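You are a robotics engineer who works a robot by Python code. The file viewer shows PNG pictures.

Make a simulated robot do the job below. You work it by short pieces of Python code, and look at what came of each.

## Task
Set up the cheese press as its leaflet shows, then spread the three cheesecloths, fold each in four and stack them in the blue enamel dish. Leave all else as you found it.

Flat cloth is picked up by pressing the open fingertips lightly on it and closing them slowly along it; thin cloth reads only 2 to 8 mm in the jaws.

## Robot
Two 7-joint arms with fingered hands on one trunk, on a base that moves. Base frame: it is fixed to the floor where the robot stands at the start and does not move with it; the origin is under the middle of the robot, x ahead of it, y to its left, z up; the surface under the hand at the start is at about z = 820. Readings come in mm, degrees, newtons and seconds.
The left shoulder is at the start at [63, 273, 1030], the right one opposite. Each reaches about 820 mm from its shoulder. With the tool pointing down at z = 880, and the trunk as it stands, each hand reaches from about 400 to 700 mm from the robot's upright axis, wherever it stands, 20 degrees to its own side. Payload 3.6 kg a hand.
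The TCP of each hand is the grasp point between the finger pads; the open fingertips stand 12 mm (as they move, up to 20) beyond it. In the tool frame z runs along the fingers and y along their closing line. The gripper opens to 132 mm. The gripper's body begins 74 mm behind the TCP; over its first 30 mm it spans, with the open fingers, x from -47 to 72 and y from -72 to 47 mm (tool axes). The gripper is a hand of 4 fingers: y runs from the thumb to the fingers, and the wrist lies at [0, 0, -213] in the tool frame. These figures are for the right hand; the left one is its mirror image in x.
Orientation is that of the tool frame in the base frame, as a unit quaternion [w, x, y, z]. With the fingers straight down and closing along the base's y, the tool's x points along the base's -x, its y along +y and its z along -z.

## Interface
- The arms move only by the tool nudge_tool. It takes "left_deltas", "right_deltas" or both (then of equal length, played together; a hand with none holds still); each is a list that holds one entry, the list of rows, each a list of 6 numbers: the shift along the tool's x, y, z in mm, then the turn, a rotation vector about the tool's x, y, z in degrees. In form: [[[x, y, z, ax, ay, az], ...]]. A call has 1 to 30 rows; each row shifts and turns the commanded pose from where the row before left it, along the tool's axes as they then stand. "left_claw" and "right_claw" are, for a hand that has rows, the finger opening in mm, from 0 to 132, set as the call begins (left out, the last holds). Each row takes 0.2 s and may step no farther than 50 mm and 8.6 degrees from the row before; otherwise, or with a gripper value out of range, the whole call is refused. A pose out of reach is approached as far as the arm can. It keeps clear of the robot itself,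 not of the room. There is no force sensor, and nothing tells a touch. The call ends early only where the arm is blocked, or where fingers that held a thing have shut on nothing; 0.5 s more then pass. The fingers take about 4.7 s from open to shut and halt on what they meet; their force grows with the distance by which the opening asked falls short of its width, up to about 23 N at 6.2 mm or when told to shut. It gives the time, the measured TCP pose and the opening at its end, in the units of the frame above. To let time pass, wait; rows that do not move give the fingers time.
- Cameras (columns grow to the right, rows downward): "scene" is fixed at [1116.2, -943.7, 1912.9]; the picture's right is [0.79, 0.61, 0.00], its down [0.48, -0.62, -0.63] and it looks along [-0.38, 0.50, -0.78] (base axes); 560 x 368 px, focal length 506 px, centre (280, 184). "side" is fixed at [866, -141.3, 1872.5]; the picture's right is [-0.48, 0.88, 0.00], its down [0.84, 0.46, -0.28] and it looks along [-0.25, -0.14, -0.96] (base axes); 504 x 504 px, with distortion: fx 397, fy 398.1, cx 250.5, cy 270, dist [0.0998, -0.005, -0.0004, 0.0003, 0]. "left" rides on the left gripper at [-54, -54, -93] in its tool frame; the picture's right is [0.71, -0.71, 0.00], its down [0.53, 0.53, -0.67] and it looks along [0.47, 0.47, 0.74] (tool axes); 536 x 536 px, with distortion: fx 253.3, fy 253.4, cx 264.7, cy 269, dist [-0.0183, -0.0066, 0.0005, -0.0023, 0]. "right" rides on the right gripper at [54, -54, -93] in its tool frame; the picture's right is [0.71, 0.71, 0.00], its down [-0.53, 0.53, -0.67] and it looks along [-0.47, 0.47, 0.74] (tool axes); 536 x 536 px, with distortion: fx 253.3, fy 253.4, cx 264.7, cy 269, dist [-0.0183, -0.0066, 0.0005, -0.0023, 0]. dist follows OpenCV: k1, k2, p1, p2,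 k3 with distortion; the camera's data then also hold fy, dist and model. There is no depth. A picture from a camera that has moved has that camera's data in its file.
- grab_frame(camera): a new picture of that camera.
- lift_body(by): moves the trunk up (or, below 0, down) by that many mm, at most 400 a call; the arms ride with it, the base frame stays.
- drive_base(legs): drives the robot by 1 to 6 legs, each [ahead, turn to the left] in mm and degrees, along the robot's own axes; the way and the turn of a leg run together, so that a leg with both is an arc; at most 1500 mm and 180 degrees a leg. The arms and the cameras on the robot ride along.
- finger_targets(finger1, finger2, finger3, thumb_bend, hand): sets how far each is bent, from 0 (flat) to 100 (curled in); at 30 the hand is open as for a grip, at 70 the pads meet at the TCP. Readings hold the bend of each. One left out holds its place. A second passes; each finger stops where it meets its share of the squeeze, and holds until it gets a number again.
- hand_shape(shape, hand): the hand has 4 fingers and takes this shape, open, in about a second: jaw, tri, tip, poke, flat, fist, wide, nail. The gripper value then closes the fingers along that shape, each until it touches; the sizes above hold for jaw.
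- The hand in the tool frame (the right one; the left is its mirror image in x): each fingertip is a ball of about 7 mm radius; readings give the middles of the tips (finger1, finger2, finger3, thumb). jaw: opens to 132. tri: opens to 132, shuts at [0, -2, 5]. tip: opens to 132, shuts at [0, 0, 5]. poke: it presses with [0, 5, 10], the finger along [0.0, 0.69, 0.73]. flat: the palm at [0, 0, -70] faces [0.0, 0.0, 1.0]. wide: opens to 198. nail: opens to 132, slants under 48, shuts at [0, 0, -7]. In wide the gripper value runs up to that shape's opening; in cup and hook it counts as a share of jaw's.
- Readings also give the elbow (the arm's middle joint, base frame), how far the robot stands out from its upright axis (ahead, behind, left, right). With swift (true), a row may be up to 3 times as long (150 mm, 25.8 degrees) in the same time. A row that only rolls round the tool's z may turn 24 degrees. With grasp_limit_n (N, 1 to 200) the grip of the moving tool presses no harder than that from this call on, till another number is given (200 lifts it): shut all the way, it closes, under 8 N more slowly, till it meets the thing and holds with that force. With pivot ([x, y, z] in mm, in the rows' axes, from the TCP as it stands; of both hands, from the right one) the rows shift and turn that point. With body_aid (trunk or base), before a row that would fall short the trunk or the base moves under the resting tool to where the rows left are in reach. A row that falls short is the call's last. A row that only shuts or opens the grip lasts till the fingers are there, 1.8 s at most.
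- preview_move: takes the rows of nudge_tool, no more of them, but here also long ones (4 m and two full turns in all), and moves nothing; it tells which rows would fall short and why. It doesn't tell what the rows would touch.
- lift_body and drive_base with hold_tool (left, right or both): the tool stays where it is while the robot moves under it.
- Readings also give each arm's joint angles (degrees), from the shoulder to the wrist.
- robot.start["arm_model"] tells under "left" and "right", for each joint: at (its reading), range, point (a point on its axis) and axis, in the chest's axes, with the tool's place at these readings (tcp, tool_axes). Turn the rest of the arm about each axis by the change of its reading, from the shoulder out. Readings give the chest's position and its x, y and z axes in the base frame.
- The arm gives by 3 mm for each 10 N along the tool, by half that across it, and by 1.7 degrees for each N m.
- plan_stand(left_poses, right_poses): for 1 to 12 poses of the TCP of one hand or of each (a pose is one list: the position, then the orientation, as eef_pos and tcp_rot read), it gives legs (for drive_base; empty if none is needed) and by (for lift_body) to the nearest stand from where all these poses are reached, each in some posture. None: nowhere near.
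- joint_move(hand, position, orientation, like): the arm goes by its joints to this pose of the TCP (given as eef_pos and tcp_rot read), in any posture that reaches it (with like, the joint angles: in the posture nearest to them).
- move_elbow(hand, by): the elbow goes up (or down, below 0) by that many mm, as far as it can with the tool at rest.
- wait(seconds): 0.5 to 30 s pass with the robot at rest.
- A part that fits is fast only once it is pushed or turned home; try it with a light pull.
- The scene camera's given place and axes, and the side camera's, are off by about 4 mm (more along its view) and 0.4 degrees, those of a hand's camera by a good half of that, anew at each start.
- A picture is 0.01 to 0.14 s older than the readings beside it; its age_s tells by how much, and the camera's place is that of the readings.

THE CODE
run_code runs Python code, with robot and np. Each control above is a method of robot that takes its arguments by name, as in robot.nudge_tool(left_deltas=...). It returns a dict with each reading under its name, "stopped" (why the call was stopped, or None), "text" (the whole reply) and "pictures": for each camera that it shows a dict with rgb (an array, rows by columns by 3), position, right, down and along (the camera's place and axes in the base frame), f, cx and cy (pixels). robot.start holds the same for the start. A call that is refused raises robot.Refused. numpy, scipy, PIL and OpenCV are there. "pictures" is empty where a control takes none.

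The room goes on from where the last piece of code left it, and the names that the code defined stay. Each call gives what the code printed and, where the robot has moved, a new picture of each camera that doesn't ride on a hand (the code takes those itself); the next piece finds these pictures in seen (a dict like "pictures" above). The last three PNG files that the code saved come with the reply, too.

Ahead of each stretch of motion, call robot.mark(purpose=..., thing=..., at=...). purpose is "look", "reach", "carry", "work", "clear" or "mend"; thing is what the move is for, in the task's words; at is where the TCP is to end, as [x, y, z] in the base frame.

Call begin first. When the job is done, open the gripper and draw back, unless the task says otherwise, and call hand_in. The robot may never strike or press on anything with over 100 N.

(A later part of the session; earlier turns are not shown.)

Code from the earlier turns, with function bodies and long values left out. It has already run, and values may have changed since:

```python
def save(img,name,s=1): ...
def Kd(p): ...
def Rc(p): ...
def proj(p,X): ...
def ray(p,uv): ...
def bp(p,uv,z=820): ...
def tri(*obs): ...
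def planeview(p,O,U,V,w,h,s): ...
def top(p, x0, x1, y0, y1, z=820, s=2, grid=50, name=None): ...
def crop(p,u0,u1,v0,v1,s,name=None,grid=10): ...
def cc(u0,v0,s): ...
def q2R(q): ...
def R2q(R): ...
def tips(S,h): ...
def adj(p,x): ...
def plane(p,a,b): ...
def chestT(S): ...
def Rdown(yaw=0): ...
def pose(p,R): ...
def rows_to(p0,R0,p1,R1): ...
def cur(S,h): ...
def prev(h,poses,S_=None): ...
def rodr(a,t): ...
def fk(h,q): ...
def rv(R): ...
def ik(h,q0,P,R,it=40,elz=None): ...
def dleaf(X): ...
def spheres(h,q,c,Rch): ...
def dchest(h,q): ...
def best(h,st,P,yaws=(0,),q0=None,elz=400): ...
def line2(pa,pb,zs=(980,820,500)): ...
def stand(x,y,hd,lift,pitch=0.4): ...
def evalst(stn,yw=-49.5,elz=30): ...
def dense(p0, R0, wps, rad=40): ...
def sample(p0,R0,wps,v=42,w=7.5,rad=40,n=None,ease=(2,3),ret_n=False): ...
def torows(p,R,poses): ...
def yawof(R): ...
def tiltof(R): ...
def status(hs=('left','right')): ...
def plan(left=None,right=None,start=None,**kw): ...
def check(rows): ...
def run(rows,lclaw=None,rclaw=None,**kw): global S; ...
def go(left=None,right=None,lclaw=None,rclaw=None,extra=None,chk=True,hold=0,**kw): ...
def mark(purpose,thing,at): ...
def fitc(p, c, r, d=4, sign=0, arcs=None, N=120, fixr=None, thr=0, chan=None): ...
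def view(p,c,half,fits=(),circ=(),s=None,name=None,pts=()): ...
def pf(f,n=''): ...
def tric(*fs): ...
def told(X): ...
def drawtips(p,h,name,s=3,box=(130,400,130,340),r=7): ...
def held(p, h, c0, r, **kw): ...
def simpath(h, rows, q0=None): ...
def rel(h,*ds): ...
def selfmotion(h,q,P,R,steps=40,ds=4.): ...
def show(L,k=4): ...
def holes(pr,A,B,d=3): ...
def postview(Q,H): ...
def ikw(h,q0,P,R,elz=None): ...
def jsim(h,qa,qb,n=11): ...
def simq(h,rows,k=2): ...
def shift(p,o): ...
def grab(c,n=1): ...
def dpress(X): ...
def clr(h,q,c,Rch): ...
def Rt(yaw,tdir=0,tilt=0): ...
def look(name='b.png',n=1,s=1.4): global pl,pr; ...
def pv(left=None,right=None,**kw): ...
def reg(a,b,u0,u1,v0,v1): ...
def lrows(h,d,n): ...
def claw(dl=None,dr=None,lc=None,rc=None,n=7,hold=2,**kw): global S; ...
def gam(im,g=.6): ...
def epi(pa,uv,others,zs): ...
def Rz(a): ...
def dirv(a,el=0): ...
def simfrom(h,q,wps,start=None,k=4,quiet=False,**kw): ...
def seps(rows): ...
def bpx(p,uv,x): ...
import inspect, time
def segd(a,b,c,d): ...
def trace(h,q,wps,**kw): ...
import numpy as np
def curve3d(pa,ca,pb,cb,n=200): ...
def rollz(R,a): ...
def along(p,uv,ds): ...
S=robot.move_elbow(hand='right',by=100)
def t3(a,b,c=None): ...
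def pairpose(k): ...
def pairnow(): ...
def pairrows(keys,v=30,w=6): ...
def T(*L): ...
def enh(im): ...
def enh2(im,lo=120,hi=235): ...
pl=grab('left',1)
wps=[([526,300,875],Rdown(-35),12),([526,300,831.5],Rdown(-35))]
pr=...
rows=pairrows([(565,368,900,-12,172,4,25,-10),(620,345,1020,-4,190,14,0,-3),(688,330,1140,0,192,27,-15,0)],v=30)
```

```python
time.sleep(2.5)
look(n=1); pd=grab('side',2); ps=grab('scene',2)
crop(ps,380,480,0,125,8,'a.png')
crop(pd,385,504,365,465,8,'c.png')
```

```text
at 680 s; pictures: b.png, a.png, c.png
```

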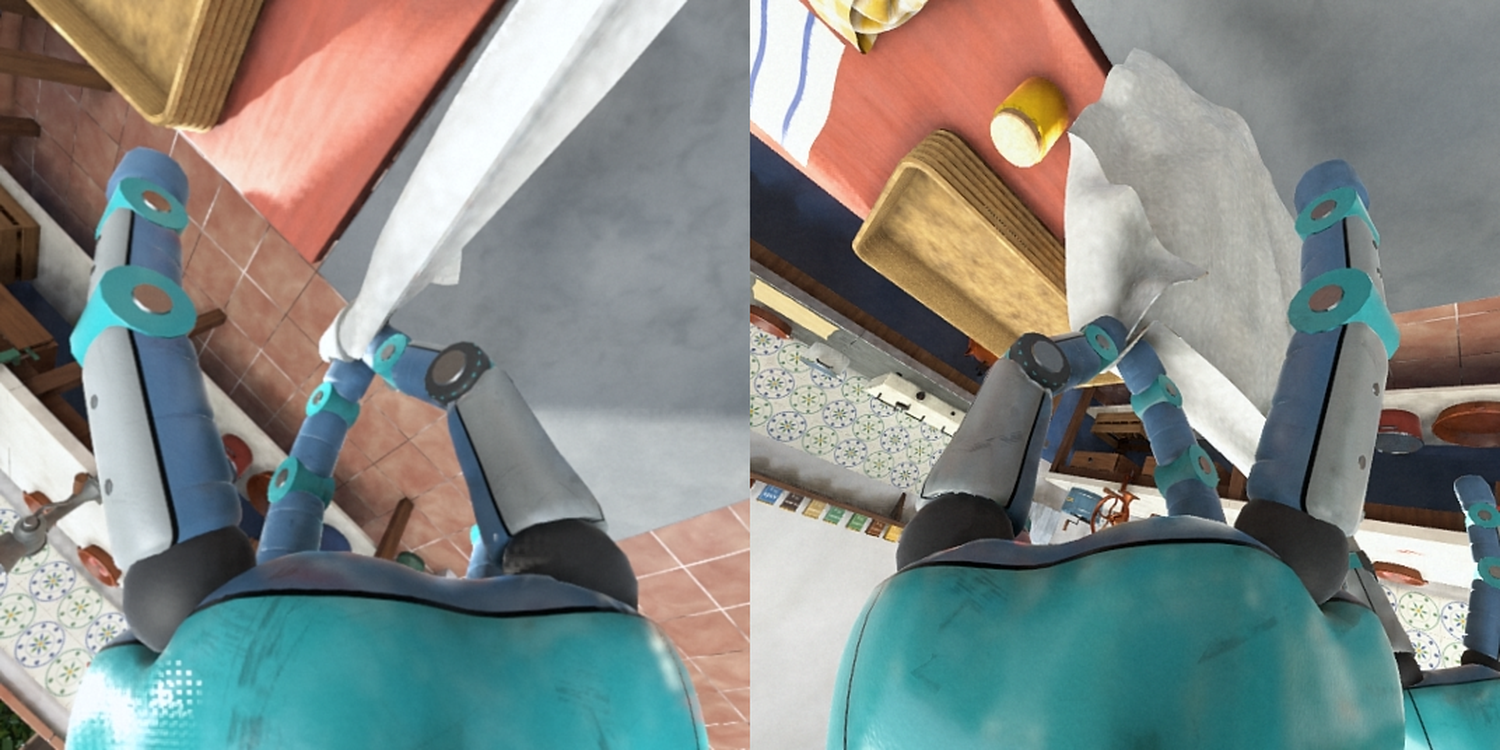

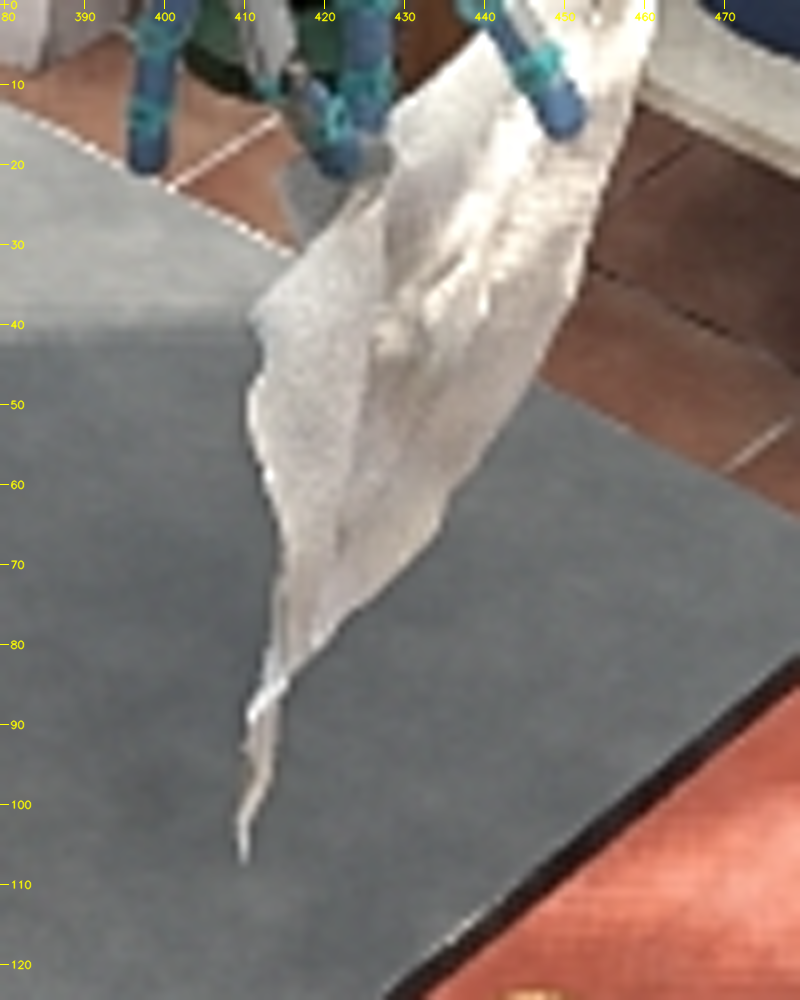

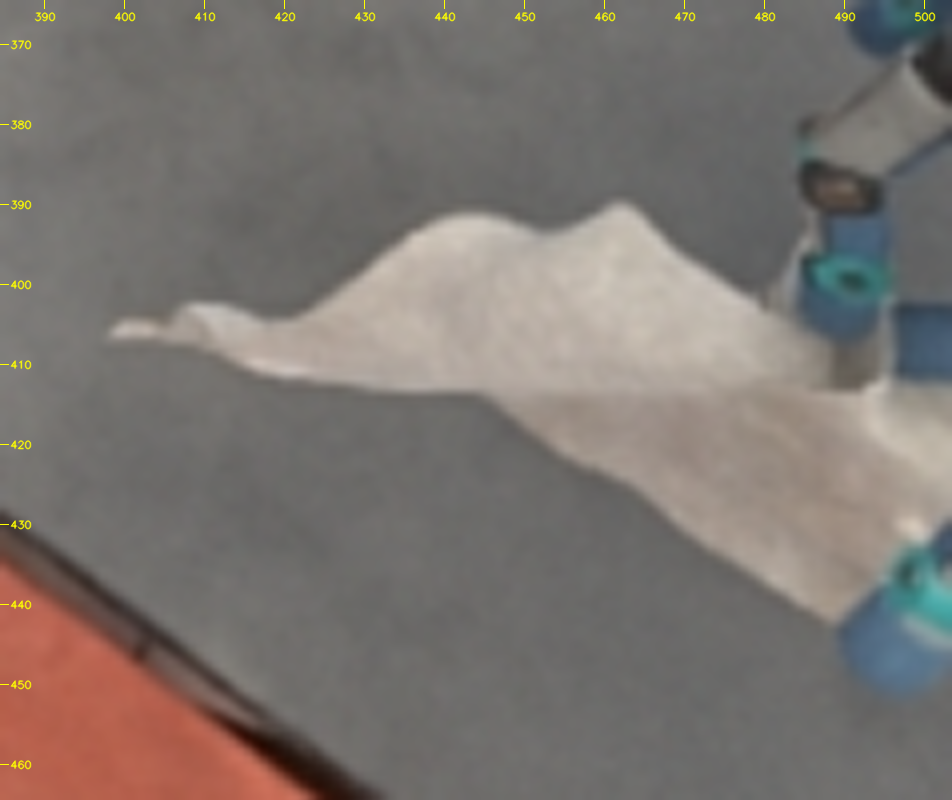

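```python
T((ps,(410,107.5)),(pd,(398,406.5)),(pr,(275,34)))
T((ps,(452,36)),(pl,(327.5,203)))
T((ps,(434.5,65)),(pd,(463,425)))
T((ps,(411,39)),(pd,(462,389.5)),(pr,(271,134)))
T((ps,(410.5,51)),(pd,(443,391)),(pr,(230,95)))
r=curve3d(pr,[(300,47),(325,72),(352,82),(375,135),(393,165)],ps,[(410,107.5),(410,100),(412,88),(422,77),(434.5,65),(447,47),(452,36)])
```

```text
[741. 183. 878.] [[-0.3, -0.1], [-0.5, -0.0], [0.4, 1.4]]
[703. 440. 972.] [[-6.6, -0.6], [-18.2, -5.5]]
[733. 282. 973.] [[-4.1, -1.1], [-0.4, 6.3]]
[ 682.  210. 1077.] [[-0.6, -0.1], [-0.4, 0.6], [0.4, 1.6]]
[ 698.  185. 1060.] [[-0.6, -0.4], [-1.8, -0.1], [2.5, 5.4]]
(300, 47) [729. 208. 875.] 0.0
(325, 72) [713. 239. 898.] 0.0
(352, 82) [704. 269. 879.] 0.2
(375, 135) [709. 330. 890.] 0.1
(393, 165) [710. 380. 889.] 0.2
at 680 s; pictures: none, as the robot has not moved
```

```python
rows=pairrows([(695,335,1102,0,187,27,-15,0),(662,342,1052,0,187,22,-15,0),(560,350,940,0,187,10,-15,0),(490,352,872,0,187,2,-15,0),(432,352,850,0,187,0,-15,-5)],v=22)
print(len(rows['left']),check(rows))
simq('left',rows['left'],4);simq('right',rows['right'],2)
```

```text
21 (True, 'every row is in reach')
[ 691  425 1131] [ 122   52 -118   88  -77   55  -42] [ 401  626 1401] 393 0
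[ 670  434 1061] [ 117   52 -121   94  -81   50  -37] [ 413  631 1380] 356 0
[614 440 996] [ 114   52 -123  102  -83   47  -31] [ 419  637 1364] 310 0
[554 444 934] [ 109   50 -126  109  -87   43  -23] [ 430  635 1341] 269 0
[493 445 874] [ 103   47 -128  114  -92   39  -16] [ 443  627 1308] 232 0
[432 445 850] [ 101   45 -130  122 -105   39    0] [ 449  620 1293] 203 0
[ 690  237 1131] [114  13 -98  47 104 -67 -41] [ 370   54 1328] 254 0
[ 694  242 1097] [111  11 -99  45 102 -64 -40] [ 375   60 1308] 245 0
[ 670  247 1061] [ 110   11 -100   52  103  -63  -35] [ 377   52 1302] 233 0
[ 643  251 1028] [ 108   12 -101   58  102  -63  -31] [ 380   44 1295] 199 0
[614 253 996] [ 107   13 -102   64  102  -61  -27] [ 382   38 1288] 165 0
[584 255 965] [ 105   13 -103   69  102  -60  -23] [ 384   34 1279] 131 0
[554 257 934] [ 103   13 -105   73  102  -59  -20] [ 386   32 1268] 98 0
[525 258 901] [ 100   12 -106   75  102  -58  -18] [ 388   32 1251] 69 0
[493 258 874] [  98   11 -107   79  101  -56  -15] [ 389   31 1238] 43 0
[454 258 856] [  98   11 -109   86   99  -54   -6] [ 389   31 1236] 16 0
[432 258 850] [  99   11 -110   90   97  -52    1] [ 389   32 1238] 12 0
at 680 s; pictures: scene, side
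```

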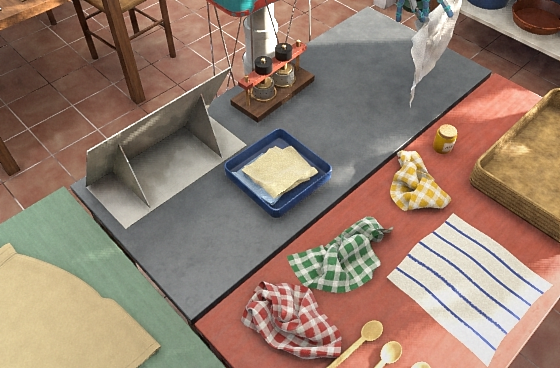

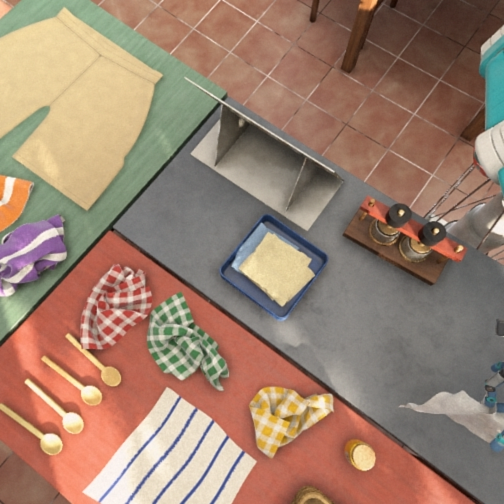

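```python
rows=pairrows([(693,345,1102,0,187,28,-15,0),(660,362,1052,0,187,23,-15,0),(560,378,940,0,187,10,-15,0),(490,380,872,0,187,2,-15,0),(435,380,850,0,187,0,-15,-5)],v=22)
print(len(rows['left']),check(rows))
simq('right',rows['right'],4)
if check(rows)[0]:
    mark('work','white cheesecloth, spreading',[435,473,850])
    run(rows);status()
    look(n=2); pd=grab('side',4); ps=grab('scene',8)
    top(ps,360,800,160,600,z=823,s=2.4,name='a.png')
```

```text
21 (True, 'every row is in reach')
[ 690  239 1132] [114  13 -98  47 103 -66 -40] [ 369   54 1329] 255 0
[ 670  265 1064] [ 110    9 -100   50  102  -63  -34] [ 375   67 1300] 235 0
[616 278 999] [ 107    9 -102   59  103  -62  -27] [ 380   61 1283] 171 0
[556 285 936] [ 103    8 -104   67  103  -61  -21] [ 384   57 1261] 110 0
[495 286 875] [  98    6 -106   73  103  -58  -16] [ 386   56 1231] 62 0
[435 286 850] [  99    6 -109   84   99  -53    0] [ 386   56 1231] 40 0
left [435.9 473.9 850.9] yaw -15.1 tilt [0. 0.] open 0.0 q [  95   54 -124  124 -106   45   -7] elb [ 435  673 1276] leafclr 230
right [436.7 287.3 850.3] yaw -5.0 tilt [0.  0.5] open 0.0 q [  99    6 -109   84  100  -53    0] elb [ 385   56 1234] leafclr 41
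t 684.9 base [71.0, 286.3, -7.8] chest [74.7, 283.2, 1203.5] stopped None
at 685 s; pictures: scene, side, b.png, a.png
```

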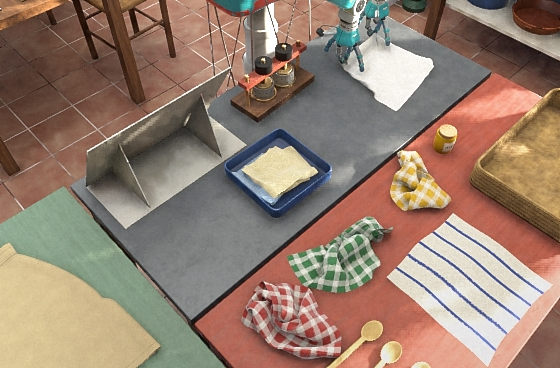

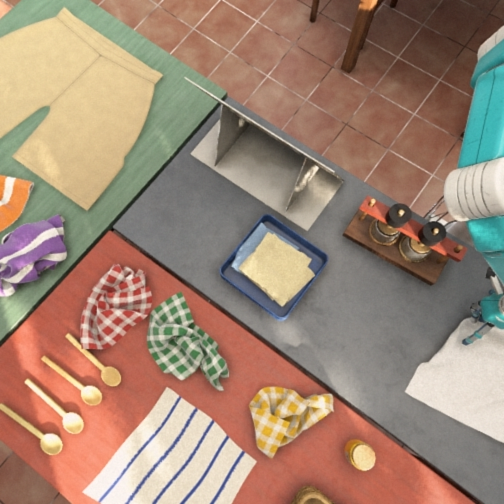

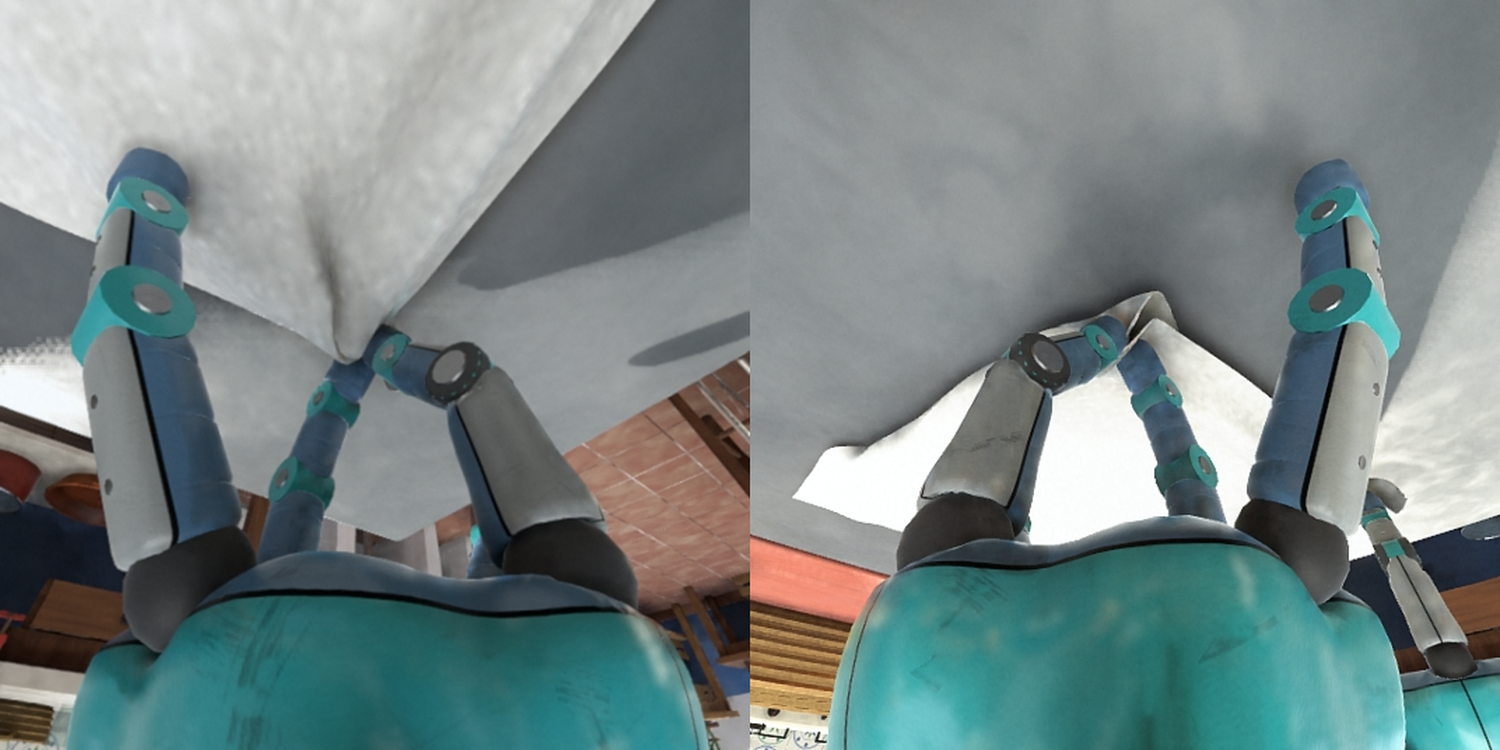

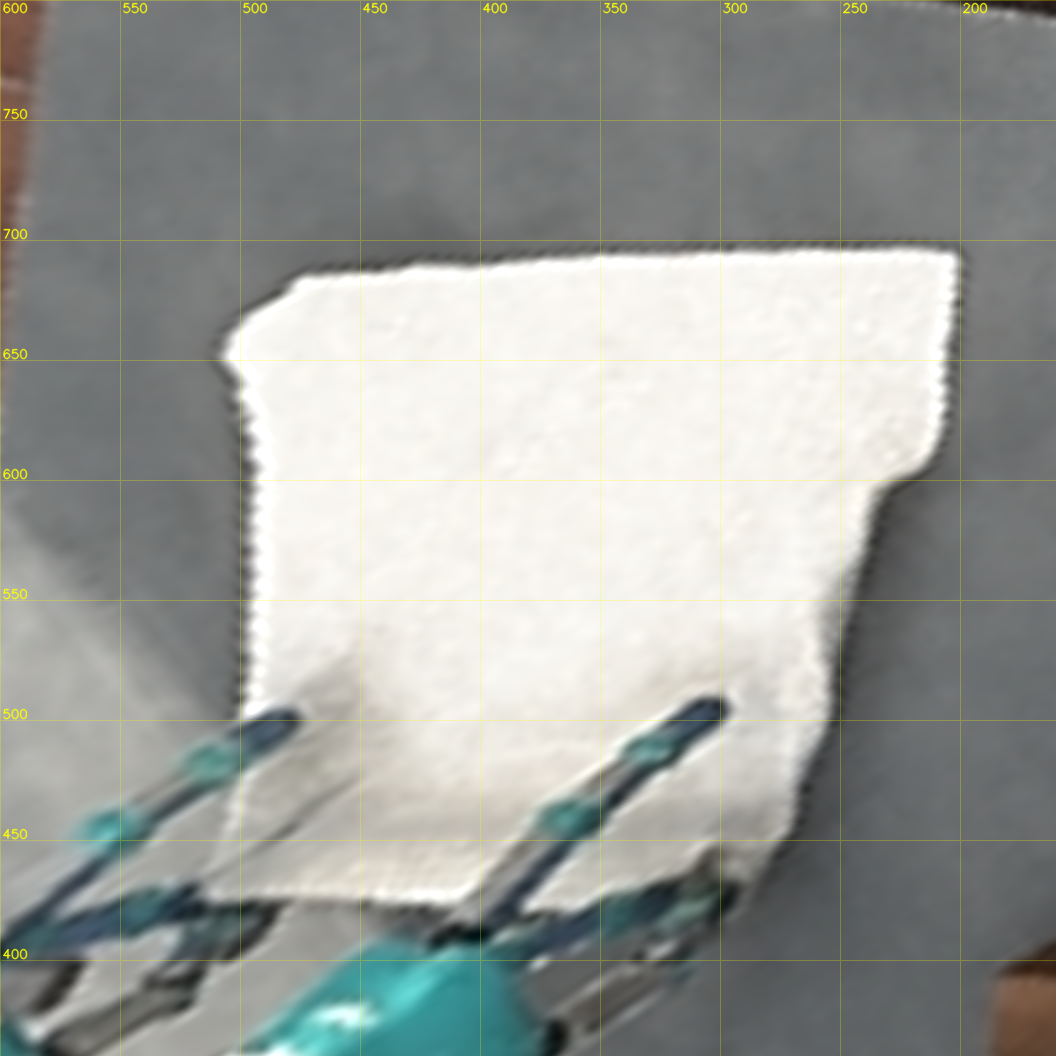

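```python
mark('clear','white cheesecloth',[430,490,890])
go(left=[([428,473,836],Rdown(-15))],right=[([430,287,835],Rdown(-5))],v=10)
claw(dl=[0,19,0],dr=[0,-19,0],lc=40,rc=40,n=7,hold=0)
go(left=[([425,490,888],Rdown(-5))],right=[([432,272,888],Rdown(-8))],v=20)
look(n=3); ps=grab('scene',8)
top(ps,360,800,160,600,z=823,s=2.4,name='a.png')
im=np.hstack([top(pl,360,560,400,600,z=823,s=3.6,grid=20),top(pr,360,560,180,380,z=823,s=3.6,grid=20)]);save(im,'c.png')
```

```text
left [427.6 473.7 836.2] yaw -15.1 tilt [0.  0.1] open 0.0 q [  92   53 -124  124 -110   45   -4] elb [ 438  671 1262] leafclr 227
right [430.4 287.9 837. ] yaw -5.3 tilt [ 0.3 -0.4] open 0.0 q [  98    5 -110   84   98  -52    2] elb [ 385   61 1225] leafclr 42
t 686.1 base [71.0, 286.3, -7.8] chest [74.2, 283.2, 1203.6] stopped None
left [426.6 494.8 835.2] yaw -14.8 tilt [-0.1  0.5] open 40.0 q [  92   56 -126  125 -111   44   -6] elb [ 430  688 1264] leafclr 246
right [428.6 265.6 834.4] yaw -5.3 tilt [ 0.1 -0.7] open 41.4 q [  98    8 -112   88   97  -51    3] elb [ 387   45 1229] leafclr 21
t 688.0 base [71.0, 286.3, -7.8] chest [74.5, 283.1, 1203.5] stopped None
left [425.6 489.5 888.5] yaw -5.0 tilt [-0.  -0.1] open 40.0 q [  99   61 -124  130 -103   48    0] elb [ 415  700 1302] leafclr 253
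right [431.8 272.1 887.8] yaw -8.1 tilt [0. 0.] open 41.3 q [ 104   12 -108   91  102  -54    4] elb [ 385   38 1267] leafclr 31
t 689.5 base [71.0, 286.3, -7.8] chest [74.6, 282.8, 1203.0] stopped None
at 689 s; pictures: scene, side, b.png, a.png, c.png
```

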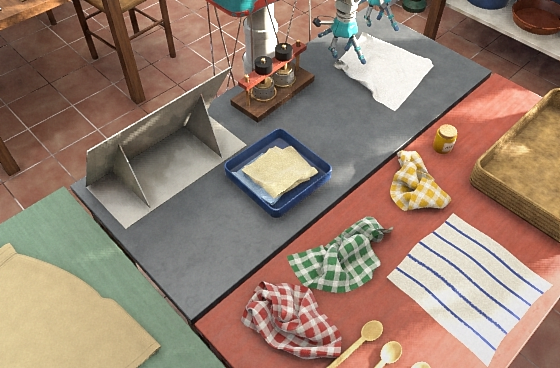

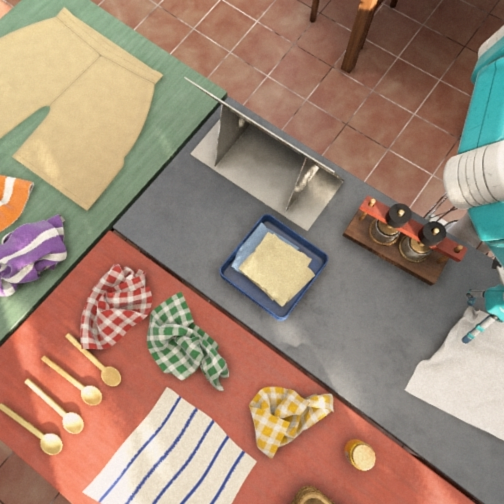

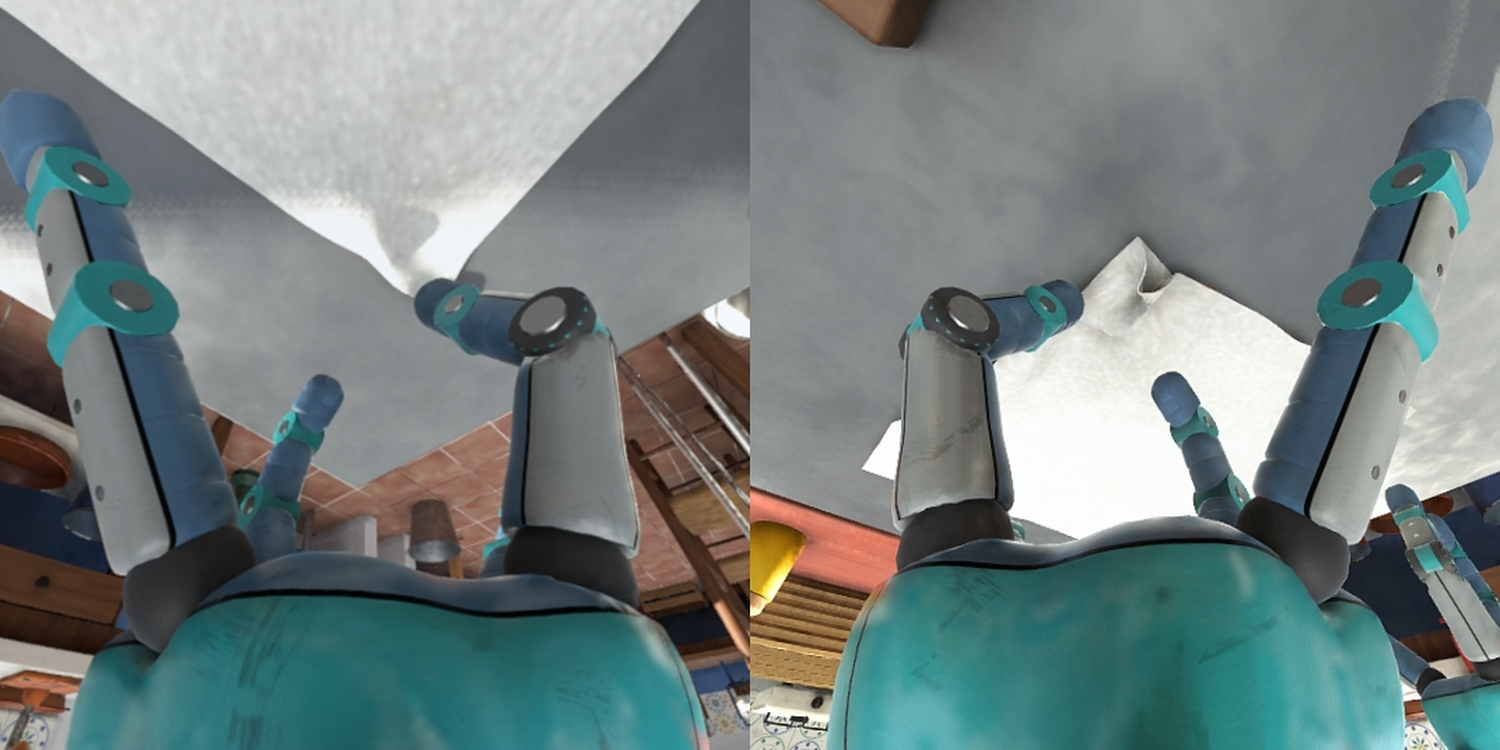

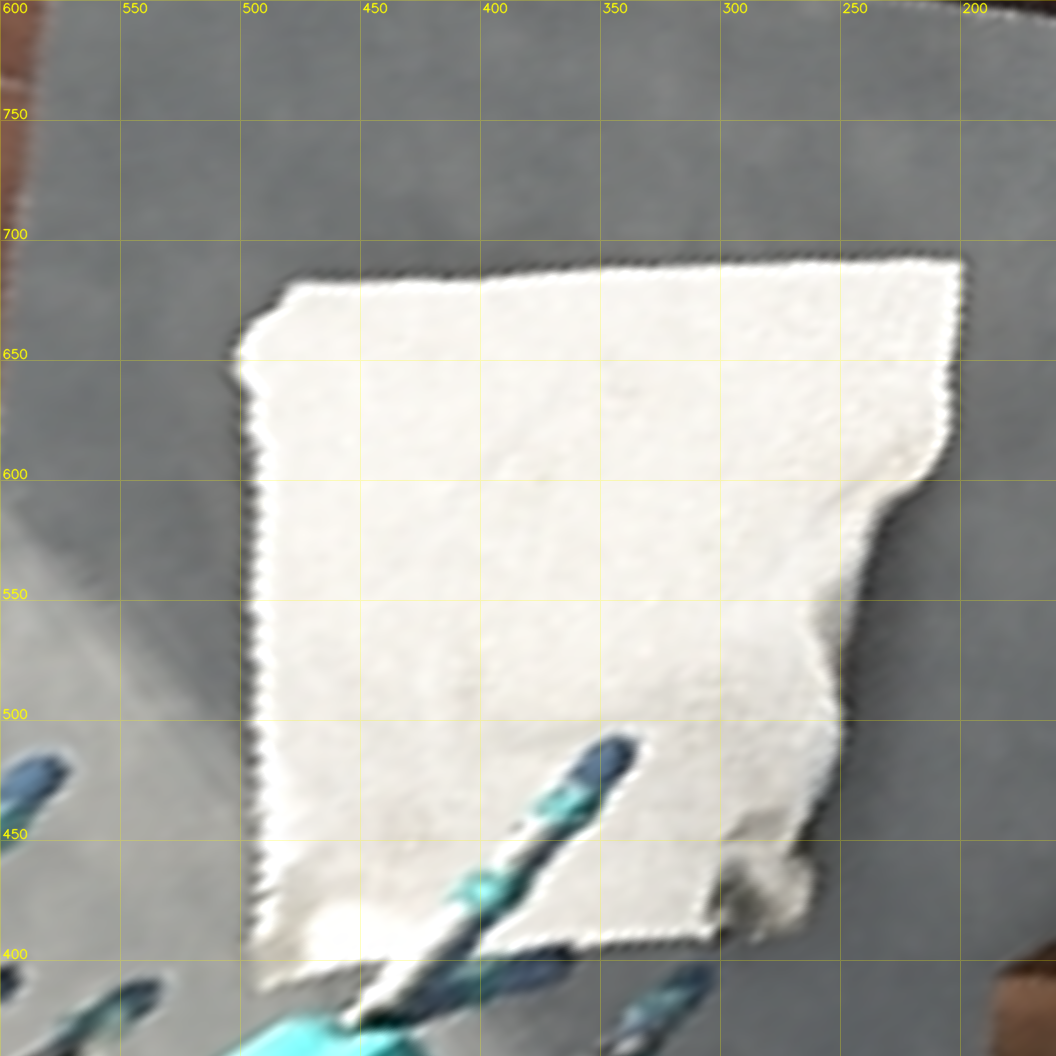

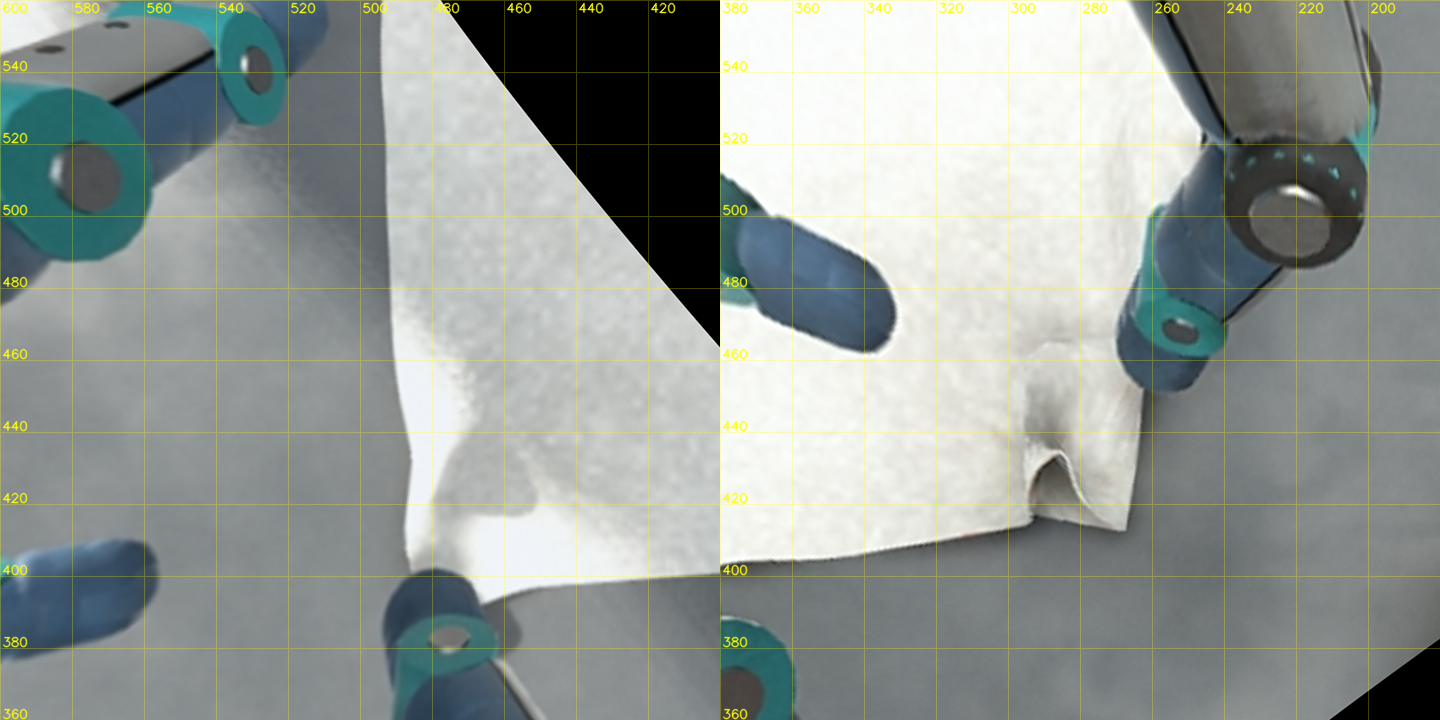

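```python
pr=grab('right',8);pd=grab('side',10);ps=grab('scene',10)
save(np.hstack([crop(pr,220,330,150,260,7),crop(pd,450,494,290,334,17.5)]),'a.png')
crop(ps,325,375,45,95,16,'c.png',grid=5)
```

```text
at 689 s; pictures: a.png, c.png
```

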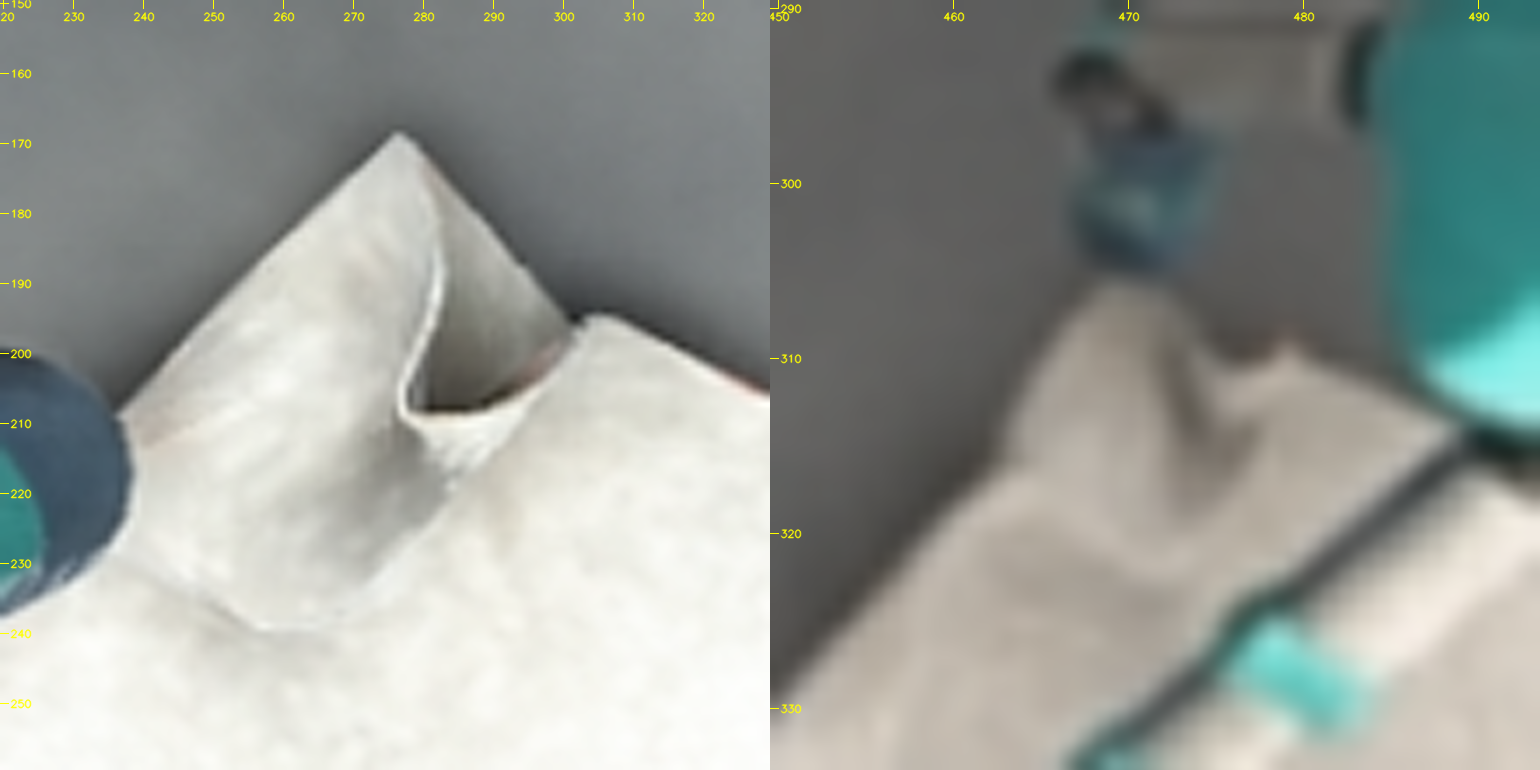

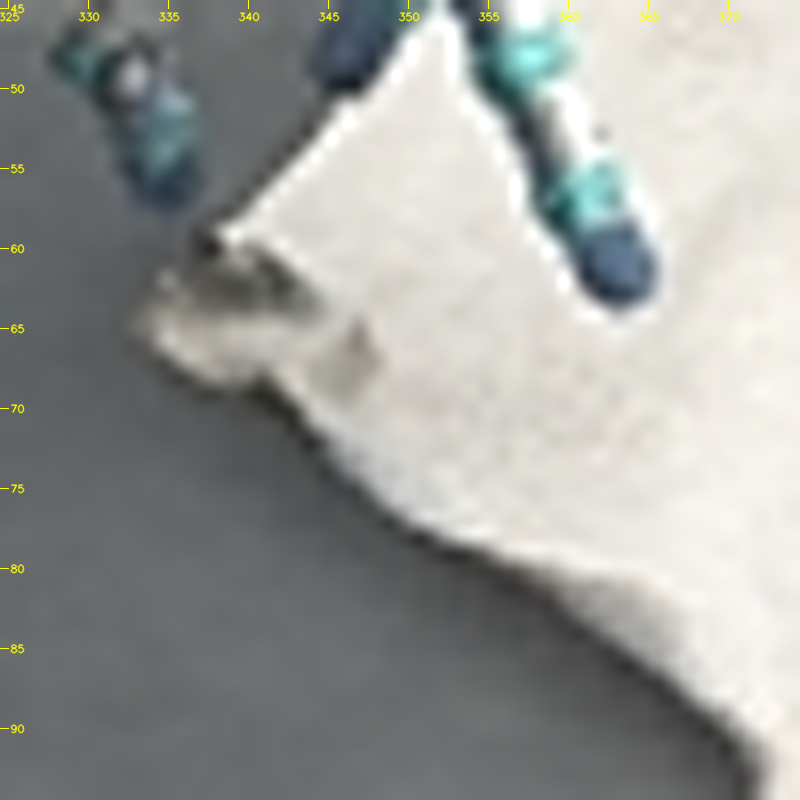

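```python
Lw=[([420,375,888],Rdown(2),15),([419,362,870],Rdown(3),8),([419,362,831.5],Rdown(3))]
Rw=[([490,235,895],Rdown(-8),25),([510,195,905],Rdown(-8))]
rows=pv(left=Lw,right=Rw,v=22)
print(seps(rows)); simq('right',rows['right'],3)
if check(rows)[0]:
    mark('mend','white cheesecloth, tucked corner',[419,362,832])
    run(rows,lclaw=38);status()
    claw(dl=[0,0,0],lc=0,n=1,hold=0)
    look(n=1)
```

```text
11 every row is in reach
[213. 204. 193. 183. 174. 168. 165. 173. 188. 198. 204.]
[436 269 888] [ 103   12 -108   91  102  -54    3] [ 386   36 1265] 28 0
[466 250 892] [ 102   14 -108   87  104  -56   -4] [ 387   20 1261] 21 0
[494 225 898] [ 100   18 -107   84  105  -57  -11] [ 388    1 1260] 37 0
[508 198 904] [ 100   21 -107   84  106  -58  -15] [ 387  -20 1264] 52 0
[510 195 905] [ 100   22 -107   84  106  -58  -15] [ 386  -22 1264] 54 0
left [419.3 362.  833.5] yaw 3.0 tilt [ 0.1 -0.1] open 39.4 q [  92   35 -115  115 -104   50   22] elb [ 462  577 1238] leafclr 145
right [510.3 195.  904.4] yaw -7.7 tilt [-0.  -0.1] open 41.3 q [ 100   22 -107   84  106  -58  -15] elb [ 386  -22 1265] leafclr 54
t 692.1 base [71.0, 286.3, -7.8] chest [74.3, 282.9, 1203.2] stopped None
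left [420.  362.  833.4] yaw 3.1 tilt [0.1 0. ] open 4.0 q [  92   35 -115  115 -104   50   22] elb [ 463  576 1238] leafclr 145
t 694.4 base [71.0, 286.3, -7.8] chest [74.4, 282.9, 1203.1] stopped None
at 694 s; pictures: scene, side, b.png
```

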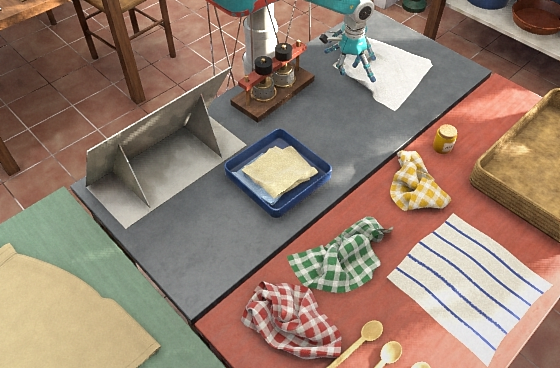

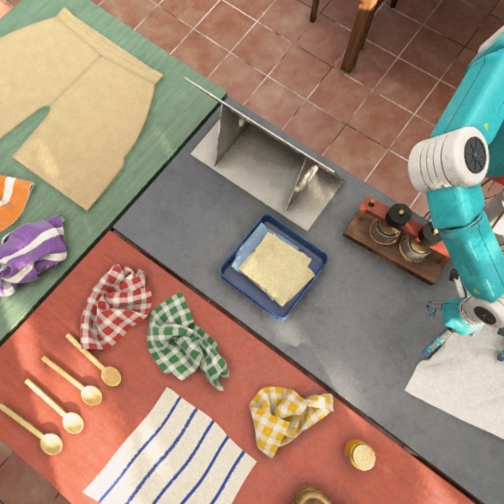

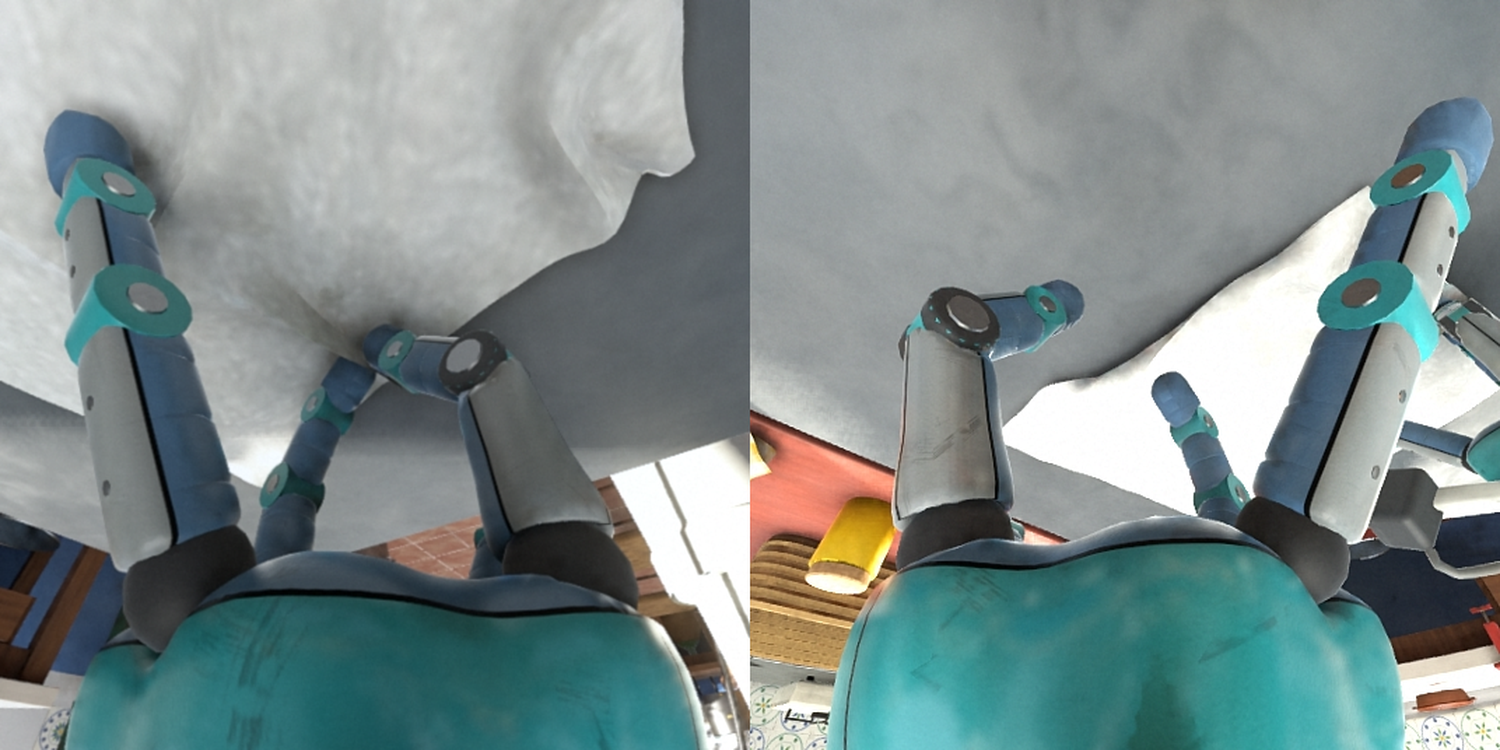

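```python
mark('mend','white cheesecloth, tucked corner',[450,420,925])
go(left=[([428,378,880],Rdown(3),15),([450,420,925],Rdown(3))],v=16)
look(n=2); ps=grab('scene',8); pd=grab('side',6)
crop(ps,320,440,20,120,9,'a.png')
crop(pd,400,504,280,400,8,'c.png')
```

```text
left [449.3 420.6 923.2] yaw 3.0 tilt [ 0.  -0.1] open 3.7 q [ 102   52 -114  123  -91   53    7] elb [ 434  652 1312] leafclr 214
t 696.7 base [71.0, 286.3, -7.8] chest [74.7, 283.0, 1203.5] stopped None
at 697 s; pictures: scene, side, b.png, a.png, c.png
```

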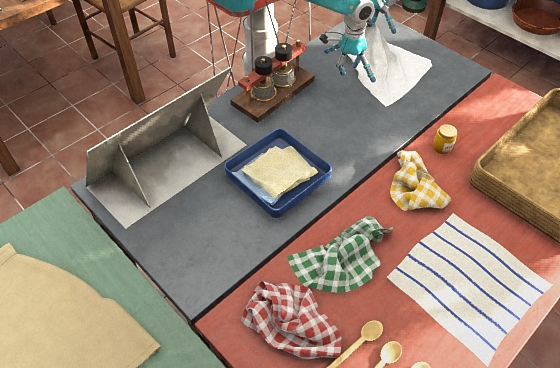

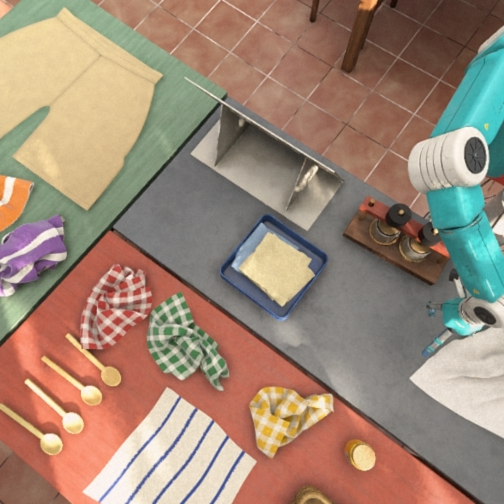

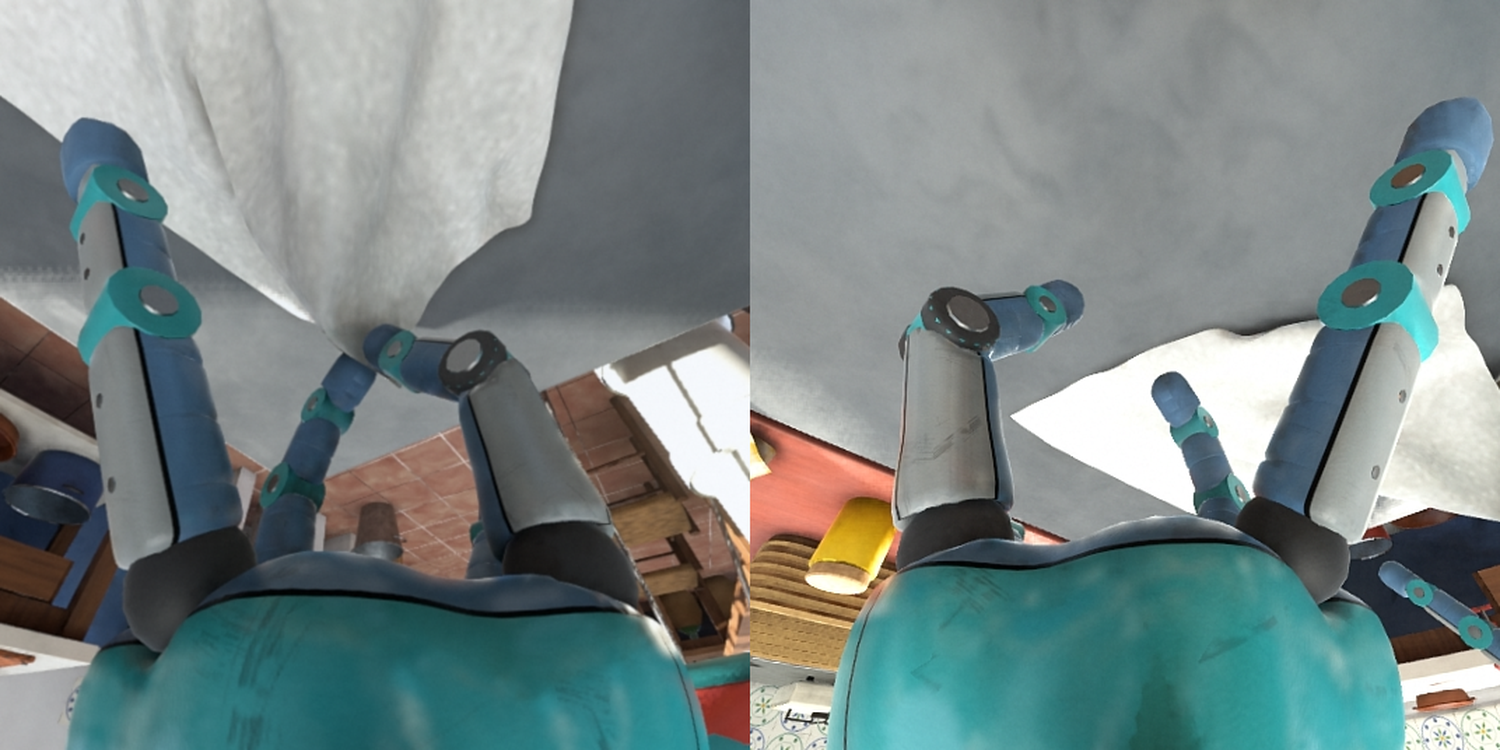

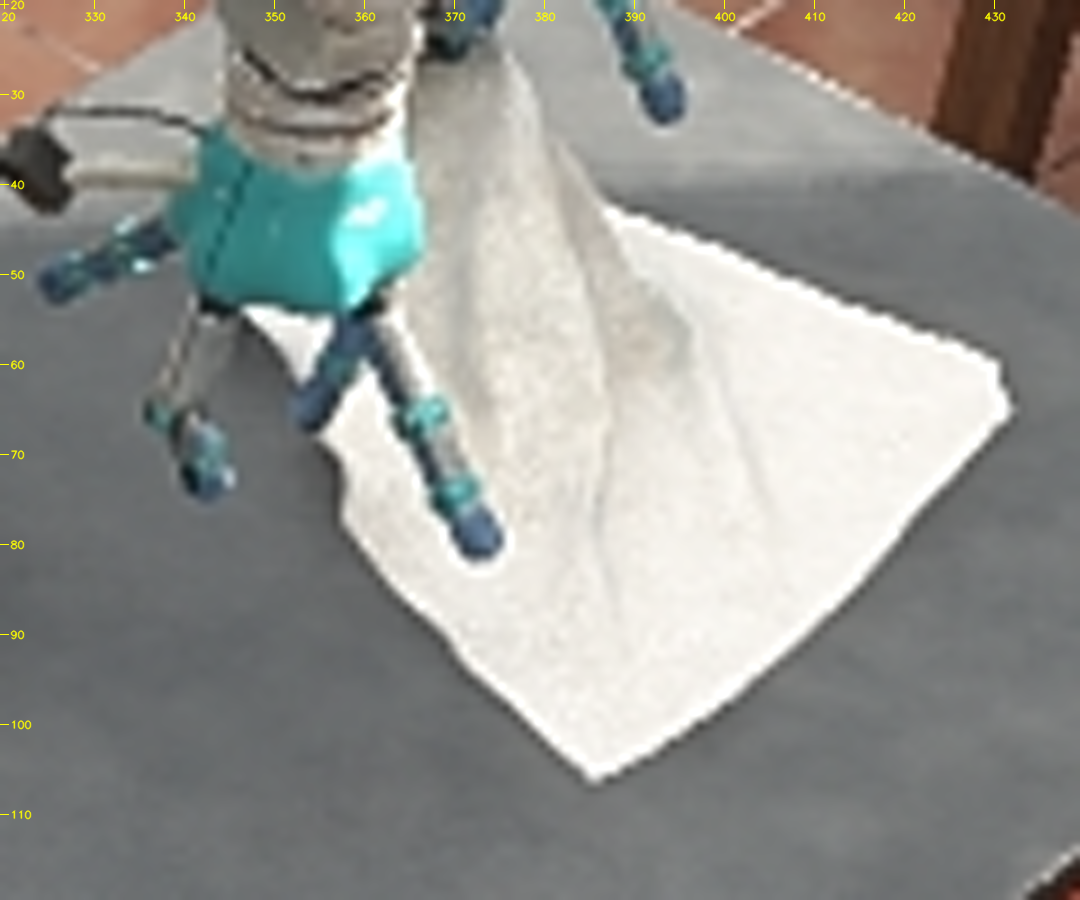

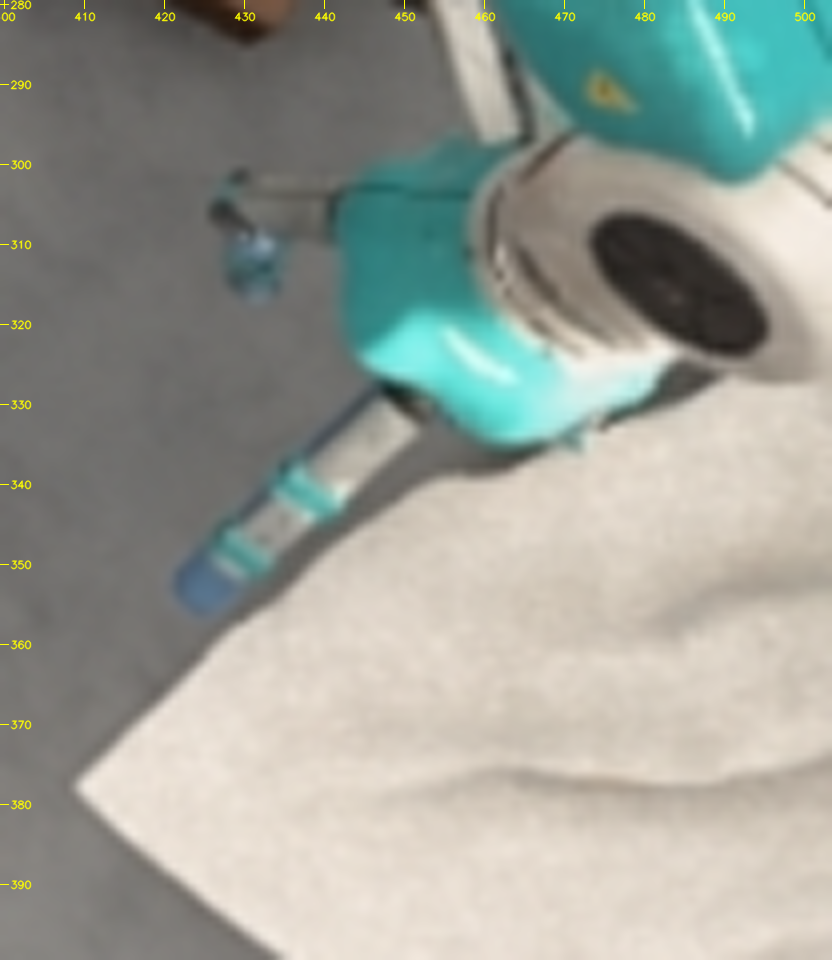

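```python
top(pl,400,620,230,450,z=826,s=4,grid=20,name='a.png')
mark('mend','white cheesecloth, tucked corner',[490,445,975])
go(left=[([490,445,975],Rdown(3))],v=14)
look(n=2); ps=grab('scene',8); pd=grab('side',6)
crop(ps,320,440,0,120,8,'c.png')
```

```text
left [490.1 444.3 974.8] yaw 3.0 tilt [-0.1 -0.1] open 3.7 q [ 105   60 -111  118  -80   59   -8] elb [ 413  683 1335] leafclr 262
t 698.9 base [71.0, 286.3, -7.8] chest [74.7, 283.0, 1203.5] stopped None
at 699 s; pictures: scene, side, a.png, b.png, c.png
```

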